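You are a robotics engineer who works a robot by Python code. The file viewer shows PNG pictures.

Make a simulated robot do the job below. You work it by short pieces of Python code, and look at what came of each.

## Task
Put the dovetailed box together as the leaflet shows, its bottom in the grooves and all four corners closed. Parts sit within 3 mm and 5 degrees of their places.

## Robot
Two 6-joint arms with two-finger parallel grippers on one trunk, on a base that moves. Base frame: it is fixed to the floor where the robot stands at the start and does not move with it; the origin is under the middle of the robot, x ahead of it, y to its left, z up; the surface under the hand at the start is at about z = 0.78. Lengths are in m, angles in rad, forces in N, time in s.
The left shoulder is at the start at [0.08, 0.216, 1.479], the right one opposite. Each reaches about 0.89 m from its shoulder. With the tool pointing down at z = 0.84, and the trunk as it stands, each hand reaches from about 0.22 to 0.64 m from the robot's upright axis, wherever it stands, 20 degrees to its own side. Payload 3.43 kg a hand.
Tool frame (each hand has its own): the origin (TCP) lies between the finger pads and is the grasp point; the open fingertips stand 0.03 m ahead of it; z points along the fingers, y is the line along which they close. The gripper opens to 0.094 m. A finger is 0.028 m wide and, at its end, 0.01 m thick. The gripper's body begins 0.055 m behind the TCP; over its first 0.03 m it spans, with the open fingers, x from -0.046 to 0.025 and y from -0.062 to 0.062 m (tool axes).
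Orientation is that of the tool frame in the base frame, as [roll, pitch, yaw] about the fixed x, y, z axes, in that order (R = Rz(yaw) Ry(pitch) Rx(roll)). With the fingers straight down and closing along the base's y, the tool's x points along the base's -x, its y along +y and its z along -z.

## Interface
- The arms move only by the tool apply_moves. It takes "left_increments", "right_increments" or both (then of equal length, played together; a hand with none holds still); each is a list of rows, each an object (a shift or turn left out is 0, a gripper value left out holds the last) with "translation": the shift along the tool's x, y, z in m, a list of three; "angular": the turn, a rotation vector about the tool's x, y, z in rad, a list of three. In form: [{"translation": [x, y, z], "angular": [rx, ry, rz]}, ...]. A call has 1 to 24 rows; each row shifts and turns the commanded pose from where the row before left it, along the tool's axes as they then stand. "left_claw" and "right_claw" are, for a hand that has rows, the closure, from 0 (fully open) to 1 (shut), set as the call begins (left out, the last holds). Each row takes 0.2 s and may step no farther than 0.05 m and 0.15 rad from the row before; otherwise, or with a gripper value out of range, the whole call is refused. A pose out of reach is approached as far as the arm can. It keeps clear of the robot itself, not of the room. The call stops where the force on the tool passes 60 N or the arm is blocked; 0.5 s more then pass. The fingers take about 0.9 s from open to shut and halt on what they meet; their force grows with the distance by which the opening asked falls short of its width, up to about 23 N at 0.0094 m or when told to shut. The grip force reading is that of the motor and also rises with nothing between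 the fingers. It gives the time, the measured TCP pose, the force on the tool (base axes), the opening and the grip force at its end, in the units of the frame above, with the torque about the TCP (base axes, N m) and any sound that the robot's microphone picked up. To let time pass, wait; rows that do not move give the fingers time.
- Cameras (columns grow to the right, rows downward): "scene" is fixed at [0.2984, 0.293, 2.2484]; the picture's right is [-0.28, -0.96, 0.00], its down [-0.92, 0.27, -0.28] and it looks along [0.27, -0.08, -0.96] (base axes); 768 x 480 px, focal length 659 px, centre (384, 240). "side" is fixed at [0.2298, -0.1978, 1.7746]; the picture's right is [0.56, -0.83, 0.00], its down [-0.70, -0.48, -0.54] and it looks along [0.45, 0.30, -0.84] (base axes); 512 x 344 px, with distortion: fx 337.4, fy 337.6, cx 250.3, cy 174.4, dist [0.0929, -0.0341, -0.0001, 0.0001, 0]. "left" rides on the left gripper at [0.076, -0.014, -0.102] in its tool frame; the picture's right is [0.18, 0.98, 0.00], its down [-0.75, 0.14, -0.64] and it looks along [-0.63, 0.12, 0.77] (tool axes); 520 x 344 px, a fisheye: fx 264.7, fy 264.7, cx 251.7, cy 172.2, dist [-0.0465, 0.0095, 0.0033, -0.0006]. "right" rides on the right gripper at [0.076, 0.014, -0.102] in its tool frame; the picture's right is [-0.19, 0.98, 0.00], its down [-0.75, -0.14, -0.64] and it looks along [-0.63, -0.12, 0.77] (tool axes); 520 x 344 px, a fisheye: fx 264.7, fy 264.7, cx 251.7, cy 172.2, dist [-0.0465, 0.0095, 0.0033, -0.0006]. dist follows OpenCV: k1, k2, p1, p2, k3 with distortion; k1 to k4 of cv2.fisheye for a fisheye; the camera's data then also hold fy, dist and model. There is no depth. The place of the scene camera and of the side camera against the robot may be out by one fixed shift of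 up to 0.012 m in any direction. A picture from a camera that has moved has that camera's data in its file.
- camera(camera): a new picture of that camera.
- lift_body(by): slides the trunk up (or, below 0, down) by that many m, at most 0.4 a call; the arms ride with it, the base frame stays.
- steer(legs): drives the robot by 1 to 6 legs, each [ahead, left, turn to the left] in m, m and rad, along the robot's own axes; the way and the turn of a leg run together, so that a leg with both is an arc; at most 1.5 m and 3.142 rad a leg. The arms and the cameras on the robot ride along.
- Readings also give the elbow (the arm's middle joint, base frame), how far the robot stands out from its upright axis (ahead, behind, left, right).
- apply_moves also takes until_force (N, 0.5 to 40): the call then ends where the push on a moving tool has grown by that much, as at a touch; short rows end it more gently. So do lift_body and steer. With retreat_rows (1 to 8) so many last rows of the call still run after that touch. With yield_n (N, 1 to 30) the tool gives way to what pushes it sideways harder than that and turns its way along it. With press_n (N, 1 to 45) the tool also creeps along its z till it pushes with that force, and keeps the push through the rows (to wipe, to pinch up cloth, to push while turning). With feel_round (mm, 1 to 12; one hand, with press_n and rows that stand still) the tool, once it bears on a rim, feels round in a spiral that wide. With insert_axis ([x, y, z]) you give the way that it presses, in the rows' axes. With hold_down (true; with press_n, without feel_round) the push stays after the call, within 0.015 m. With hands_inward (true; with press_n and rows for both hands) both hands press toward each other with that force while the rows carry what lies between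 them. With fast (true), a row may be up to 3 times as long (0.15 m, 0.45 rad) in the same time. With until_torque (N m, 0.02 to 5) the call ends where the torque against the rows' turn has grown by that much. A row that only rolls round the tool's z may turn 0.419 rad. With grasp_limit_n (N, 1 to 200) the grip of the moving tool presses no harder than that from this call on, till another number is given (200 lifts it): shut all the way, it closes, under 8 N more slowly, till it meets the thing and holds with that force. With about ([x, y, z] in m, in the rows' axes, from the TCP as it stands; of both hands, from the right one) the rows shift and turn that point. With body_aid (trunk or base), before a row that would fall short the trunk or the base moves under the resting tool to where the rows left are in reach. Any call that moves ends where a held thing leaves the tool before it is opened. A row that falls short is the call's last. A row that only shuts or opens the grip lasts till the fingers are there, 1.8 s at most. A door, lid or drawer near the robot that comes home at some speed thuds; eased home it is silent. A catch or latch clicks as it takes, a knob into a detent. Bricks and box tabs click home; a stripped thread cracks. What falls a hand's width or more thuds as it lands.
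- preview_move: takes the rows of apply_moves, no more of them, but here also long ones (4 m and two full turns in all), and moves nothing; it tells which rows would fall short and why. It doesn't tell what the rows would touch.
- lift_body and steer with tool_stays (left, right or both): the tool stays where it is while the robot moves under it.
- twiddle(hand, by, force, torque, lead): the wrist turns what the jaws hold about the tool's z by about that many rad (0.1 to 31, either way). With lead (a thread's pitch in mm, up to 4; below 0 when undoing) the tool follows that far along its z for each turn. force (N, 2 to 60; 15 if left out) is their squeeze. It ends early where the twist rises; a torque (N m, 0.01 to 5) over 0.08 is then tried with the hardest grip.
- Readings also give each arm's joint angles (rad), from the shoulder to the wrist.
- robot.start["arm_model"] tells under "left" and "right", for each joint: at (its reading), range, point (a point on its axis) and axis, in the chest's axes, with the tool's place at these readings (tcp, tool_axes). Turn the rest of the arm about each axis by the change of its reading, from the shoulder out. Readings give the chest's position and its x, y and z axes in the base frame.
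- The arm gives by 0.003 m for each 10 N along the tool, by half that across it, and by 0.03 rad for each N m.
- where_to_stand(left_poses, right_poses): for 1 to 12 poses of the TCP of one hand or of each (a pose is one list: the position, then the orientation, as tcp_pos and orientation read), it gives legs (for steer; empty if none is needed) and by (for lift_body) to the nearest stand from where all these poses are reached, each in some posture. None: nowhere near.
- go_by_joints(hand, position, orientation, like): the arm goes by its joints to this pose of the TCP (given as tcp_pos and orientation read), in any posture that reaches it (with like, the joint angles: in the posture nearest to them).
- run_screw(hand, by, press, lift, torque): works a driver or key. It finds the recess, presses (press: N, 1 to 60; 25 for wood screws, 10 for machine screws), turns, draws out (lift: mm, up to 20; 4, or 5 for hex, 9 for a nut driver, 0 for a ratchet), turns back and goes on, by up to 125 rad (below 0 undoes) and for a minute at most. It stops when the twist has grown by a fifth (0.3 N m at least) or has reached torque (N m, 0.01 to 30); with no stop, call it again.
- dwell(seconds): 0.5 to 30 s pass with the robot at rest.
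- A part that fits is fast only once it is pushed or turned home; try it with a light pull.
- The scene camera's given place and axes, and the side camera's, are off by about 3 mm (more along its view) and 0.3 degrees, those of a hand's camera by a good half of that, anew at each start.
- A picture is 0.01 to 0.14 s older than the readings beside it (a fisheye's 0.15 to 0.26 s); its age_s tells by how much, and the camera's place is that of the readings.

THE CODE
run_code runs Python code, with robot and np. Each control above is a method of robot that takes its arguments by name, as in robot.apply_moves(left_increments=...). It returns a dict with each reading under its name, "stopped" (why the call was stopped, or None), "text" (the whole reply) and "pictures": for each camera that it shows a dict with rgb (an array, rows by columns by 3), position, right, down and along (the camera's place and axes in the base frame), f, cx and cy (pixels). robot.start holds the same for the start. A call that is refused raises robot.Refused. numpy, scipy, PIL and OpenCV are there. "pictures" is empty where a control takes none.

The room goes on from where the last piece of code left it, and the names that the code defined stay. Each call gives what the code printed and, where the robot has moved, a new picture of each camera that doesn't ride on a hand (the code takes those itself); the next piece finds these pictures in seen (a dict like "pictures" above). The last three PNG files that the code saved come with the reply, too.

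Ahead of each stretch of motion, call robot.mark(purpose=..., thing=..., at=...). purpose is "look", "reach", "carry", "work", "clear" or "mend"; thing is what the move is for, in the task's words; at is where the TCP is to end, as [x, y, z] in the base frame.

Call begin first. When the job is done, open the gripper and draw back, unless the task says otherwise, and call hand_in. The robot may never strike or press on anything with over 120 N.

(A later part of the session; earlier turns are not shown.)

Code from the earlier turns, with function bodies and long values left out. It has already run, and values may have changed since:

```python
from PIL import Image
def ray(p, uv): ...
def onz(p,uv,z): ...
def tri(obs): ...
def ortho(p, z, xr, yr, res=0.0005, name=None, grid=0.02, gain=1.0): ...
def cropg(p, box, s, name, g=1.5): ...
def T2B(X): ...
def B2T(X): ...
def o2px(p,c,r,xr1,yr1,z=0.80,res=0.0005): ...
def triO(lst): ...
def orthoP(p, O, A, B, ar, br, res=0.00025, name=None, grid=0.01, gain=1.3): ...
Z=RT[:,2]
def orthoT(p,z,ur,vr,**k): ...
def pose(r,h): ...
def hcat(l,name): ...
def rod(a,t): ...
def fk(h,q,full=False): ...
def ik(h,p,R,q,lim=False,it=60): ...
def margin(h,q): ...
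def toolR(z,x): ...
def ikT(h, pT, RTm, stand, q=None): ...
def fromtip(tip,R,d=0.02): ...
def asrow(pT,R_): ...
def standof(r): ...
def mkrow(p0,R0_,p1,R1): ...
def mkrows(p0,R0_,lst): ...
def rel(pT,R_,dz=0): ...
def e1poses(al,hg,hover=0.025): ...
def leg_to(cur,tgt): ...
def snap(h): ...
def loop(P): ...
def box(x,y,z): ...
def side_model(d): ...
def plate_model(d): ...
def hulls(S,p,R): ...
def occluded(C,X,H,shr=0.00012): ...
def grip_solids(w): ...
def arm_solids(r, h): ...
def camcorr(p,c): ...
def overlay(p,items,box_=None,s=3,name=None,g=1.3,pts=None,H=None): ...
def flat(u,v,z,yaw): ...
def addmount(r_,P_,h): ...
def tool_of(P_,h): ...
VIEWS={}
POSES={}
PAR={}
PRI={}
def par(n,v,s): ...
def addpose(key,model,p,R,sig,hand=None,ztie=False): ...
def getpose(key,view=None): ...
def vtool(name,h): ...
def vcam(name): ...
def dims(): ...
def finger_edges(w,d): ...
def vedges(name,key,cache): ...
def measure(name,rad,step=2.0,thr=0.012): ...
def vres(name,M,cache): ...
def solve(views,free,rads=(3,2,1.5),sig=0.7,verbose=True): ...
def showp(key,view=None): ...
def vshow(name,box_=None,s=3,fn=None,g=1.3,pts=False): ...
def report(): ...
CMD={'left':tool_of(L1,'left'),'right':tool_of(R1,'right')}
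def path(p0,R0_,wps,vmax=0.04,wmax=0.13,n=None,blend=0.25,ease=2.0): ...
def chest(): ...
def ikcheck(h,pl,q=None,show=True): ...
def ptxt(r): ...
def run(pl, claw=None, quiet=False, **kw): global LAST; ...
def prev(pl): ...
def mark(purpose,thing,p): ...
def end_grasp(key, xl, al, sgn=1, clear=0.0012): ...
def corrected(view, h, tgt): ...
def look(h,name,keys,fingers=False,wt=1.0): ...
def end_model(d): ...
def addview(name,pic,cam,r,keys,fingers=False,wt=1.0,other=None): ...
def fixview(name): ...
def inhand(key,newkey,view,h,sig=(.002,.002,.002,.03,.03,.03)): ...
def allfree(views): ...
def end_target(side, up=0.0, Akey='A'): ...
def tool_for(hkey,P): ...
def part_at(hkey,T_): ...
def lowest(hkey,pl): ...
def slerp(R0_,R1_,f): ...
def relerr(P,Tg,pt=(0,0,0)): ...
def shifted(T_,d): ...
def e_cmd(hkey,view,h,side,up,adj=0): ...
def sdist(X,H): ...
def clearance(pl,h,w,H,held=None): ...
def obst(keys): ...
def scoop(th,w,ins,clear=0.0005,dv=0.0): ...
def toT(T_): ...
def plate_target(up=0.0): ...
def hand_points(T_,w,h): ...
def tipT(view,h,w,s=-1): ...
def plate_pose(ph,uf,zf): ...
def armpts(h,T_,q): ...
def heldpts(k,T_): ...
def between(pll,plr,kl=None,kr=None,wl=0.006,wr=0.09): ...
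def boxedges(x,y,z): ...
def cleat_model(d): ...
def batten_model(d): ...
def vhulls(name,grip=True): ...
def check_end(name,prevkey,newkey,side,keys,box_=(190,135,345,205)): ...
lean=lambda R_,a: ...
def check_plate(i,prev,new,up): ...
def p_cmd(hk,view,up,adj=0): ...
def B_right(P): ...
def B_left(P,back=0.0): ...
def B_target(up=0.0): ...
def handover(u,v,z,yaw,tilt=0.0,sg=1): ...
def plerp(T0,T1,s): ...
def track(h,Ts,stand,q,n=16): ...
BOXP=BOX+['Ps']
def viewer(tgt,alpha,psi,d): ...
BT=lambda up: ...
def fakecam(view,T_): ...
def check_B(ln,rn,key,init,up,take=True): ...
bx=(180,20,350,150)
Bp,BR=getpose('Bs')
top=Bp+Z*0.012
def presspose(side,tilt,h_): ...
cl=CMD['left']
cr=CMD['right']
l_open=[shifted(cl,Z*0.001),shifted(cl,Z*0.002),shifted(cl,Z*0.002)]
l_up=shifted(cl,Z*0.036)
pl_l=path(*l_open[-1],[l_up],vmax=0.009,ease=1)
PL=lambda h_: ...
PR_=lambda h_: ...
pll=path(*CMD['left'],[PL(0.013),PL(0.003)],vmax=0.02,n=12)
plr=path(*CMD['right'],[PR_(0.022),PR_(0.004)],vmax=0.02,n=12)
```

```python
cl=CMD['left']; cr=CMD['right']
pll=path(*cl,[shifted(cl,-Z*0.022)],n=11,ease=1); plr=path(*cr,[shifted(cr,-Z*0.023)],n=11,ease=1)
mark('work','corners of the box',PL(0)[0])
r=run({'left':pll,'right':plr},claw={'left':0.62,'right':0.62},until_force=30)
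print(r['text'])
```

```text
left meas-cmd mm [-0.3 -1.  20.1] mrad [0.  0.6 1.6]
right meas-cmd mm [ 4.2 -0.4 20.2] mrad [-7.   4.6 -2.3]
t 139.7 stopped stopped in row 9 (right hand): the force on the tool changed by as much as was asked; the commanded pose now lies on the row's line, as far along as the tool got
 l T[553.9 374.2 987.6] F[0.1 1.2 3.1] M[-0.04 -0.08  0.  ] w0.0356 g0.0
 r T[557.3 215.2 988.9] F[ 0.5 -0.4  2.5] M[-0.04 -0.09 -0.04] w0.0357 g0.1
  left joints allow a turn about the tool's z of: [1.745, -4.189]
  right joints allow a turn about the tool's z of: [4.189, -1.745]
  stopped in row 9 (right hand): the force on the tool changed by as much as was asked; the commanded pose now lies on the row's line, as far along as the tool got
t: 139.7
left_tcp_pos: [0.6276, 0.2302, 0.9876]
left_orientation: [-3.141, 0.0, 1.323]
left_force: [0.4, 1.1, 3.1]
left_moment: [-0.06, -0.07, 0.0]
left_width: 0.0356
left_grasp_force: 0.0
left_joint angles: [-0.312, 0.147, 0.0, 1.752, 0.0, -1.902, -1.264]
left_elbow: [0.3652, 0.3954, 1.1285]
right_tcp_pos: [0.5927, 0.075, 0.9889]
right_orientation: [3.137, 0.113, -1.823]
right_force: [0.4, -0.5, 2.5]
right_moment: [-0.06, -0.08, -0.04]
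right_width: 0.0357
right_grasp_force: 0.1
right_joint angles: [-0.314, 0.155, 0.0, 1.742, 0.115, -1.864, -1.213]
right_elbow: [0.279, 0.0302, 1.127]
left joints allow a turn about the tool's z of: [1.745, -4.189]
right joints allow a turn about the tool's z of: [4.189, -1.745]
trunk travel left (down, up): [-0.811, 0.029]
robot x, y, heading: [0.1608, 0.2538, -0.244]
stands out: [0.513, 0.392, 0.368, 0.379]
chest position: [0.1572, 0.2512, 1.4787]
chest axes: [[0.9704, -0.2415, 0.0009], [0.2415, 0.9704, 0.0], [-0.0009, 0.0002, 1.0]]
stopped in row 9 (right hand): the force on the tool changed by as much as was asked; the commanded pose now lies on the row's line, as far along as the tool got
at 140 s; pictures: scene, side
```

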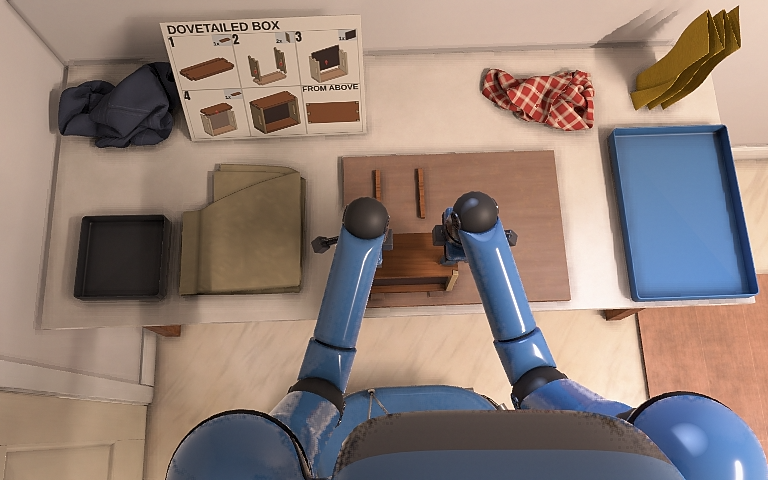

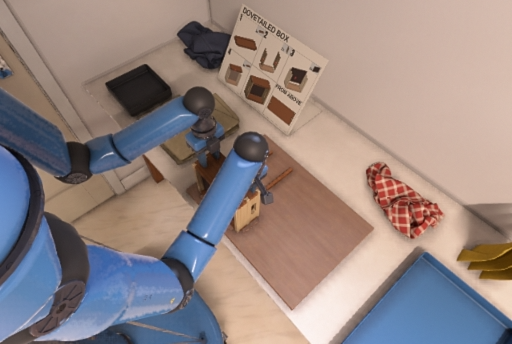

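```python
def check_box(ln,rn,tag):
    ks=[]
    for k in ('Bs','E1s','E2s'):
        addpose(k+tag,POSES[k]['model'],*getpose(k),[.003]*3+[.02]*3); ks.append(k+tag)
    for h,vn in (('left',ln),('right',rn)):
        look(h,vn,['A','C','T','Ps']+ks,True); PRI['v_'+vn][1][:]=[.001]*3+[.002]*3
    solve([ln,rn],['v_'+ln,'v_'+rn]+['p_'+k for k in ks],rads=(8,6,4,3,2,1.5))
    print(np.round(PAR['v_'+ln]*1000,2),np.round(PAR['v_'+rn]*1000,2))
    print('B'); [relerr(getpose(ks[0]),BT(0),np.array([sx*0.094,0,0])) for sx in (-1,1)]
    for k,s in ((ks[1],1),(ks[2],-1)):
        print(k,'top,bottom'); [relerr(getpose(k),end_target(s),np.array([sx*s*0.08,0,-0.006])) for sx in (1,-1)]
    vshow(ln,None,2,'a.png'); vshow(rn,None,2,'b.png')
check_box('L19','R38','a')
```

```text
L19 cam-tool minus cmd [2.8 0.7 0.2] [ 1.7  1.2 -1.1]  in tool vs reading [ 0.7  2.8 -0.2]
R38 cam-tool minus cmd [-1.3  0.8 -1.5] [-0.9 -1.5  3.8]  in tool vs reading [-0.6  1.3  1.6]
L19:466/0.14 R38:495/0.16
[ 0.35 -0.23  0.4  -0.06  0.34 -0.31] [-0.41 -0.71 -1.02  0.51 -0.93 -0.22]
B
offset (u,v,z) mm [0.13 0.43 0.79] rot mrad [-5.8  9.1  3.4]
offset (u,v,z) mm [-0.51  0.43 -0.31] rot mrad [-5.8  9.1  3.4]
E1sa top,bottom
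offset (u,v,z) mm [0.02 1.48 0.07] rot mrad [1.  4.4 2.4]
offset (u,v,z) mm [-0.69  1.64  0.07] rot mrad [1.  4.4 2.4]
E2sa top,bottom
offset (u,v,z) mm [-0.61  1.13 -0.31] rot mrad [-2.   3.2  3.7]
offset (u,v,z) mm [-1.12  0.8  -0.31] rot mrad [-2.   3.2  3.7]
at 140 s; pictures: a.png, b.png
```

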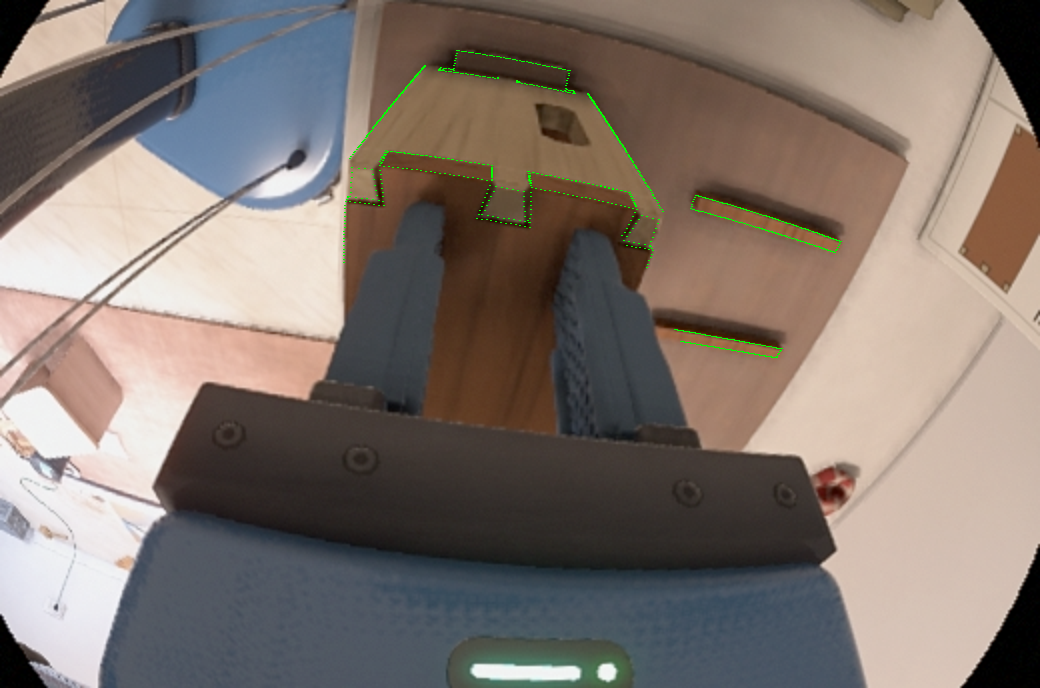

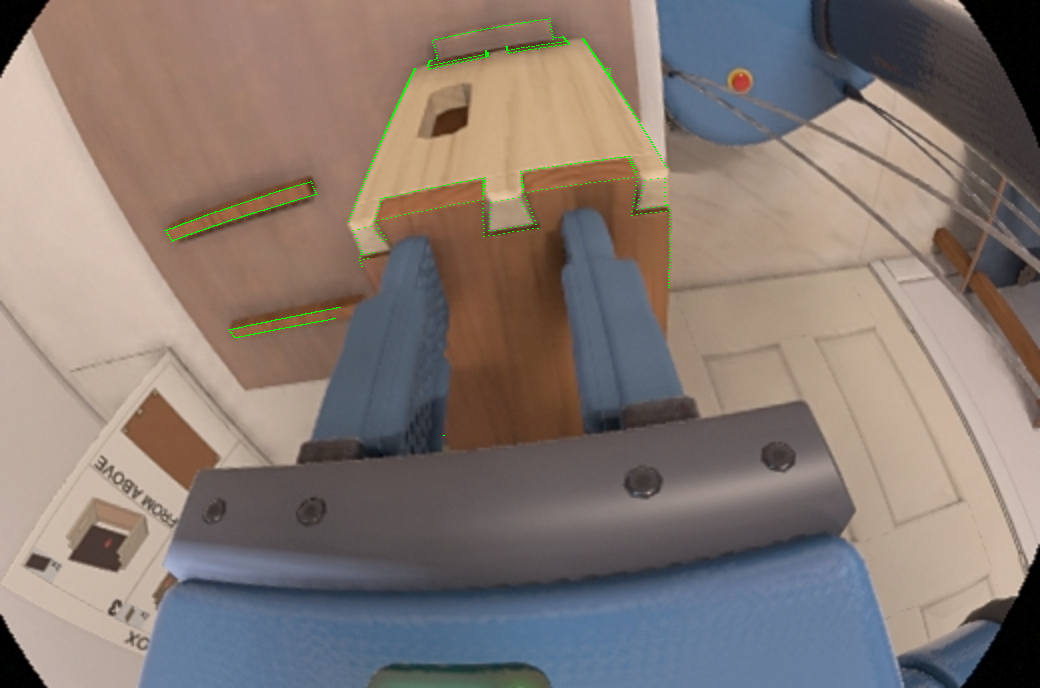

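```python
cl=CMD['left']; cr=CMD['right']
fr=viewer([0.55,0.19,0.84],0.55,0.7,0.27); fl=viewer([0.55,0.405,0.84],0.55,np.pi-0.7,0.27)
print(np.round(B2T(fr[0]),3),np.round(B2T(fl[0]),3))
pll=path(*cl,[shifted(cl,Z*0.022),fl],vmax=0.022,wmax=0.11,n=12); plr=path(*cr,[shifted(cr,Z*0.022),fr],vmax=0.022,wmax=0.11,n=12)
ikcheck('left',pll); ikcheck('right',plr)
print(clearance(pll,'left',0.094,obst(BOXP+['Bs']))); print(clearance(plr,'right',0.094,obst(BOXP+['Bs']))); print(between(pll,plr,wl=0.094,wr=0.094))
print(robot.preview_move(left_increments=mkrows(*cl,pll),right_increments=mkrows(*cr,plr))['text'])
```

```text
[0.459 0.082 1.07 ] [0.459 0.513 1.07 ]
left n 12 margin 0.04 at(row,joint)(2, 5) err 0.0000 maxdq 0.10 q [ 0.42 -0.25  2.35  0.55 -1.88 -1.06]
right n 12 margin 0.08 at(row,joint)(2, 5) err 0.0000 maxdq 0.09 q [ 0.29 -0.29  2.37  0.52 -1.81 -0.97]
[ 6 19 27 33 39 45 52 61 68 74 79 82]
[ 6 19 28 33 39 46 52 59 66 73 80 83]
[ 72  78 104 138 173 203 224 246 268 291 285 279]
every row is in reach
at 140 s; pictures: scene, side
```

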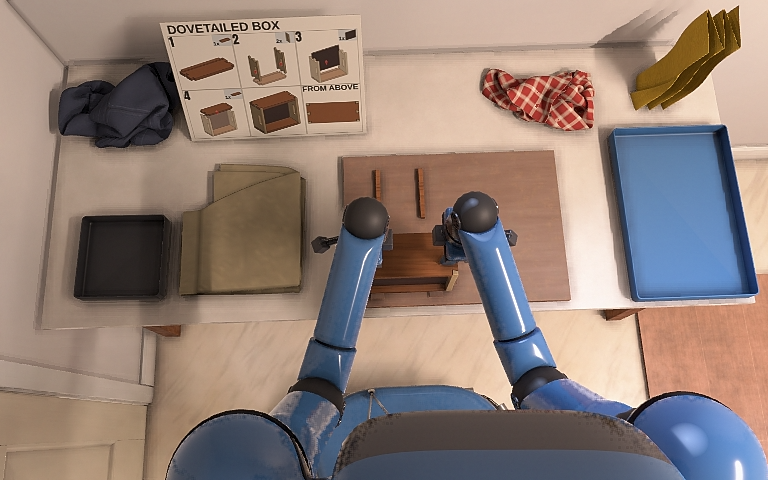

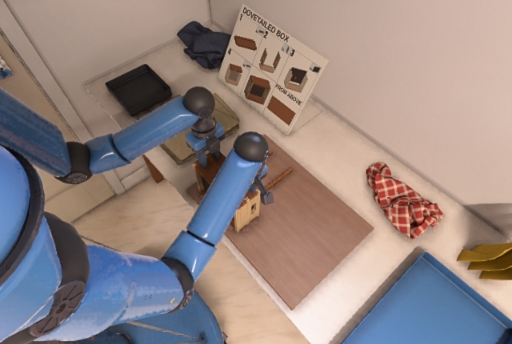

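```python
mark('clear','dovetailed box',fl[0])
r=run({'left':pll,'right':plr},claw={'left':0.0,'right':0.0})
ks=[]
for k in ('A','Bs','E1s','E2s','Ps'):
    addpose(k+'f',POSES[k]['model'],*getpose(k),[.003]*3+[.02]*3); ks.append(k+'f')
for h,vn in (('left','L20'),('right','R39')):
    look(h,vn,['C','T']+ks,True); PRI['v_'+vn][1][:]=[.001]*3+[.002]*3
solve(['L20','R39'],['v_L20','v_R39']+['p_'+k for k in ks],rads=(4,3,2,1.5))
print('A'); relerr(getpose('Af'),getpose('A')); print('B'); relerr(getpose('Bsf'),B_target(0)); print('E1'); relerr(getpose('E1sf'),end_target(1)); print('E2'); relerr(getpose('E2sf'),end_target(-1)); print('P'); relerr(getpose('Psf'),plate_target(0))
cropg(VIEWS['L20']['pic'],(150,0,380,170),5,'a.png',1.6); cropg(VIEWS['R39']['pic'],(140,0,370,170),5,'b.png',1.6)
```

```text
left meas-cmd mm [ 1.5  1.2 -2.5] mrad [-0.8  5.6 -6.1]
right meas-cmd mm [-0.6  1.  -1. ] mrad [ 2.1 -6.9  1. ]
t 143.0 stopped None
 l T[ 460.6  514.1 1067.7] F[ 1.3 -1.  -0.4] M[ 0.03  0.03 -0.03] w0.0937 g0.1
 r T[ 458.5   83.1 1069.2] F[ 0.2  0.4 -0.7] M[-0.01  0.01  0.04] w0.0942 g0.1
  left joints allow a turn about the tool's z of: [1.92, -4.014]
  right joints allow a turn about the tool's z of: [3.84, -1.92]
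L20 cam-tool minus cmd [ 1.5  2.8 -1.6] [ 2.8  5.1 -3.1]  in tool vs reading [ 0.6  1.  -1.4]
R39 cam-tool minus cmd [ 0.5  1.4 -2.2] [ 0.1 -6.3  5.6]  in tool vs reading [-0.2 -0.6  1.6]
L20:404/0.13 R39:414/0.15
A
offset (u,v,z) mm [0.77 1.23 0.65] rot mrad [-4.1 -1.5 -0.7]
B
offset (u,v,z) mm [0.55 1.5  0.35] rot mrad [-0.7 -1.3 -2. ]
E1
offset (u,v,z) mm [0.89 1.61 0.42] rot mrad [-0.3 -3.4 -5.5]
E2
offset (u,v,z) mm [0.66 1.28 0.12] rot mrad [-2.  -3.3  3.8]
P
offset (u,v,z) mm [-0.   0.7  0. ] rot mrad [0. 0. 0.]
at 143 s; pictures: scene, side, a.png, b.png
```

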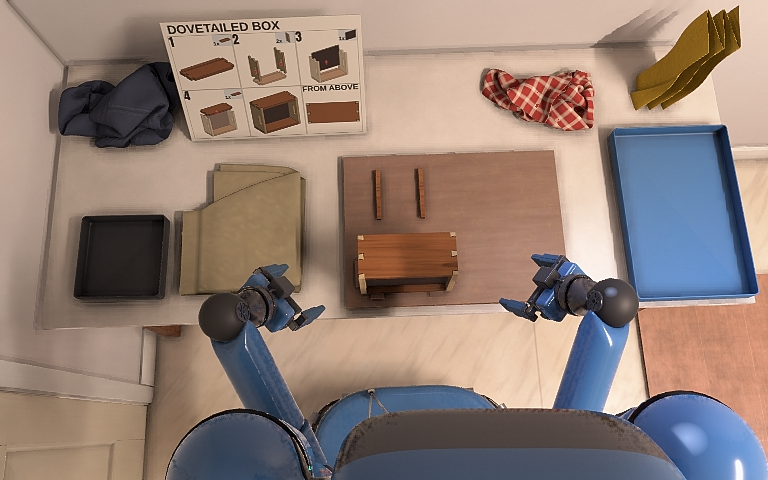

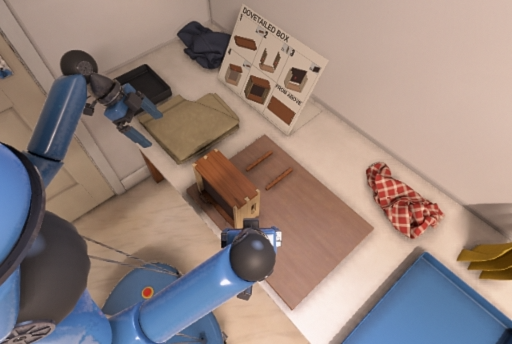

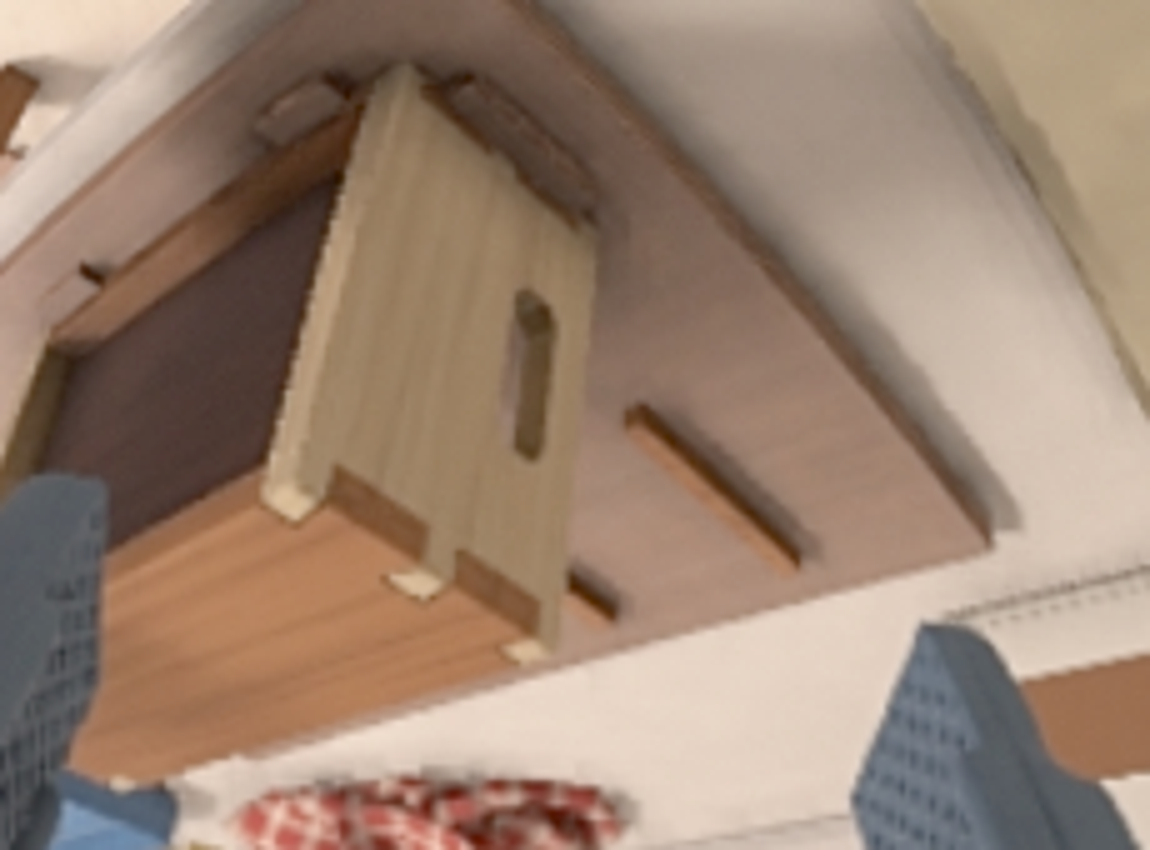

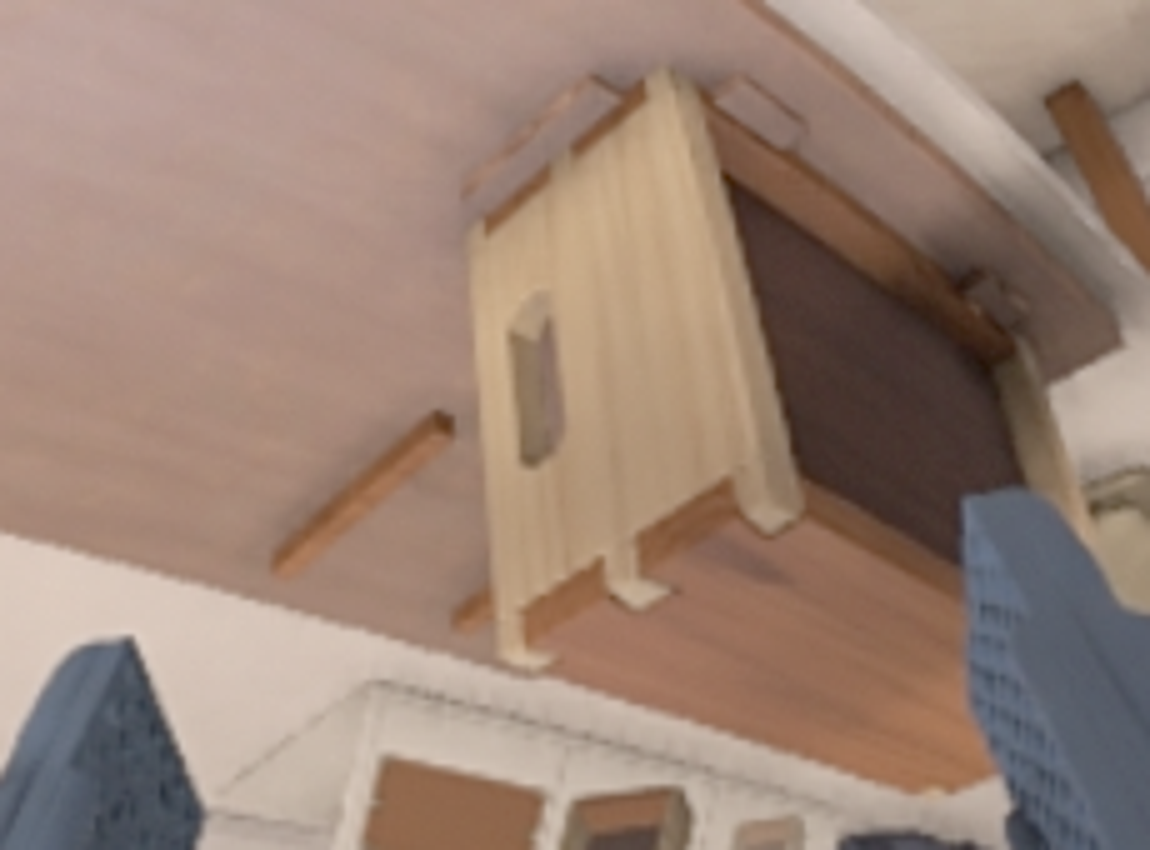

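```python
S=robot.camera(camera='scene')['pictures']['scene']; s0=robot.start['pictures']['scene']
im=Image.new('RGB',(768,660)); im.paste(Image.fromarray(s0['rgb'][:330]),(0,0)); im.paste(Image.fromarray(S['rgb'][:330]),(0,330)); im.resize((1152,990),Image.BICUBIC).save('a.png')
cropg(S,(155,10,375,145),5,'b.png',1.0); cropg(S,(335,215,475,315),7,'c.png',1.4)
```

```text
at 143 s; pictures: a.png, b.png, c.png
```

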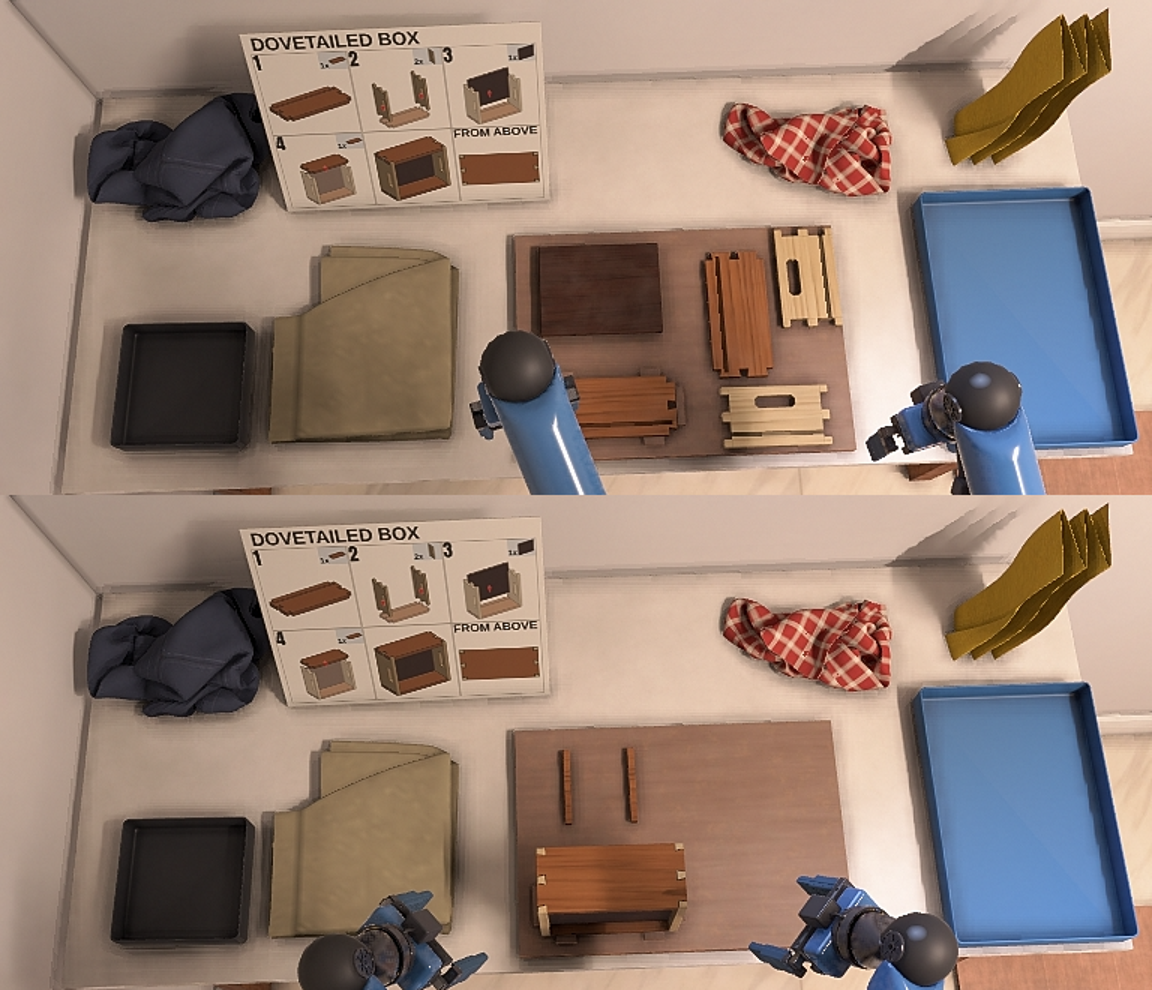

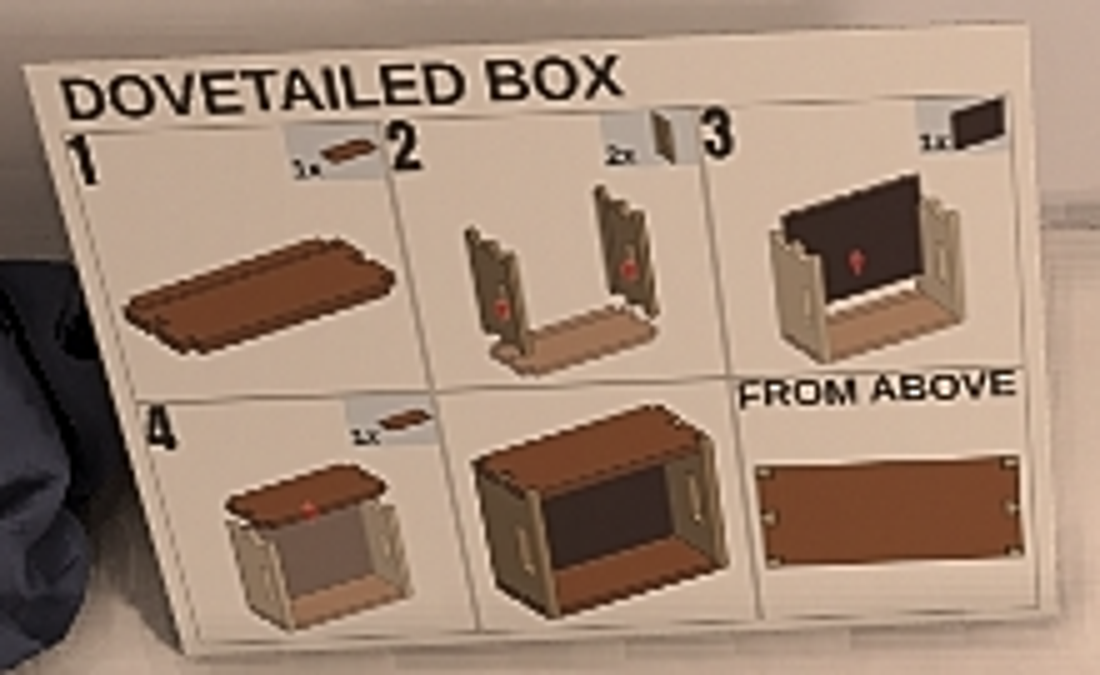

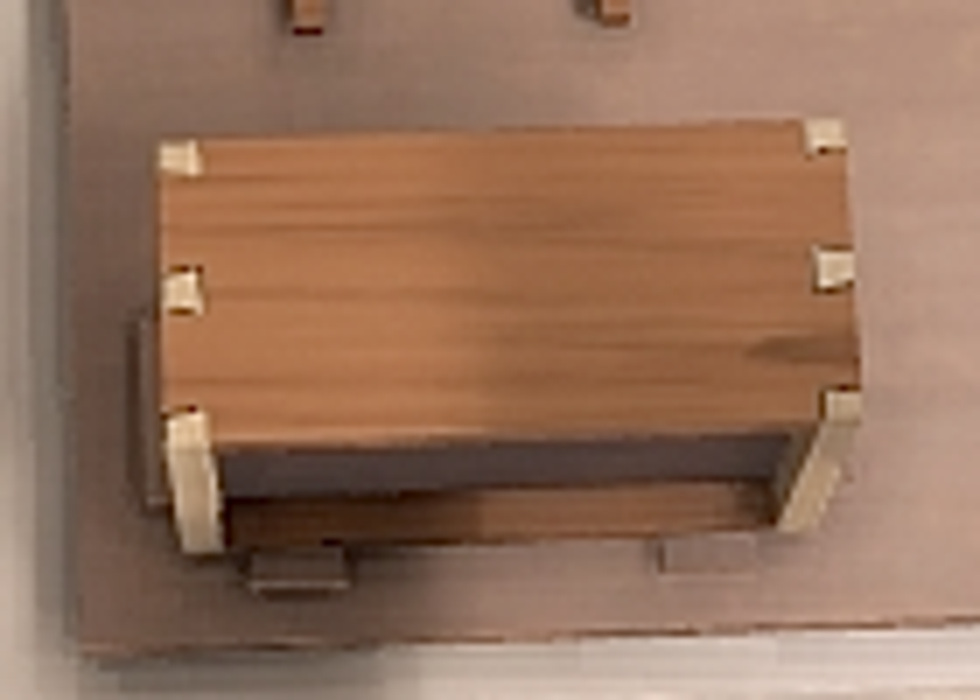

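Request:
hand_in()

```text
Handed in.
```

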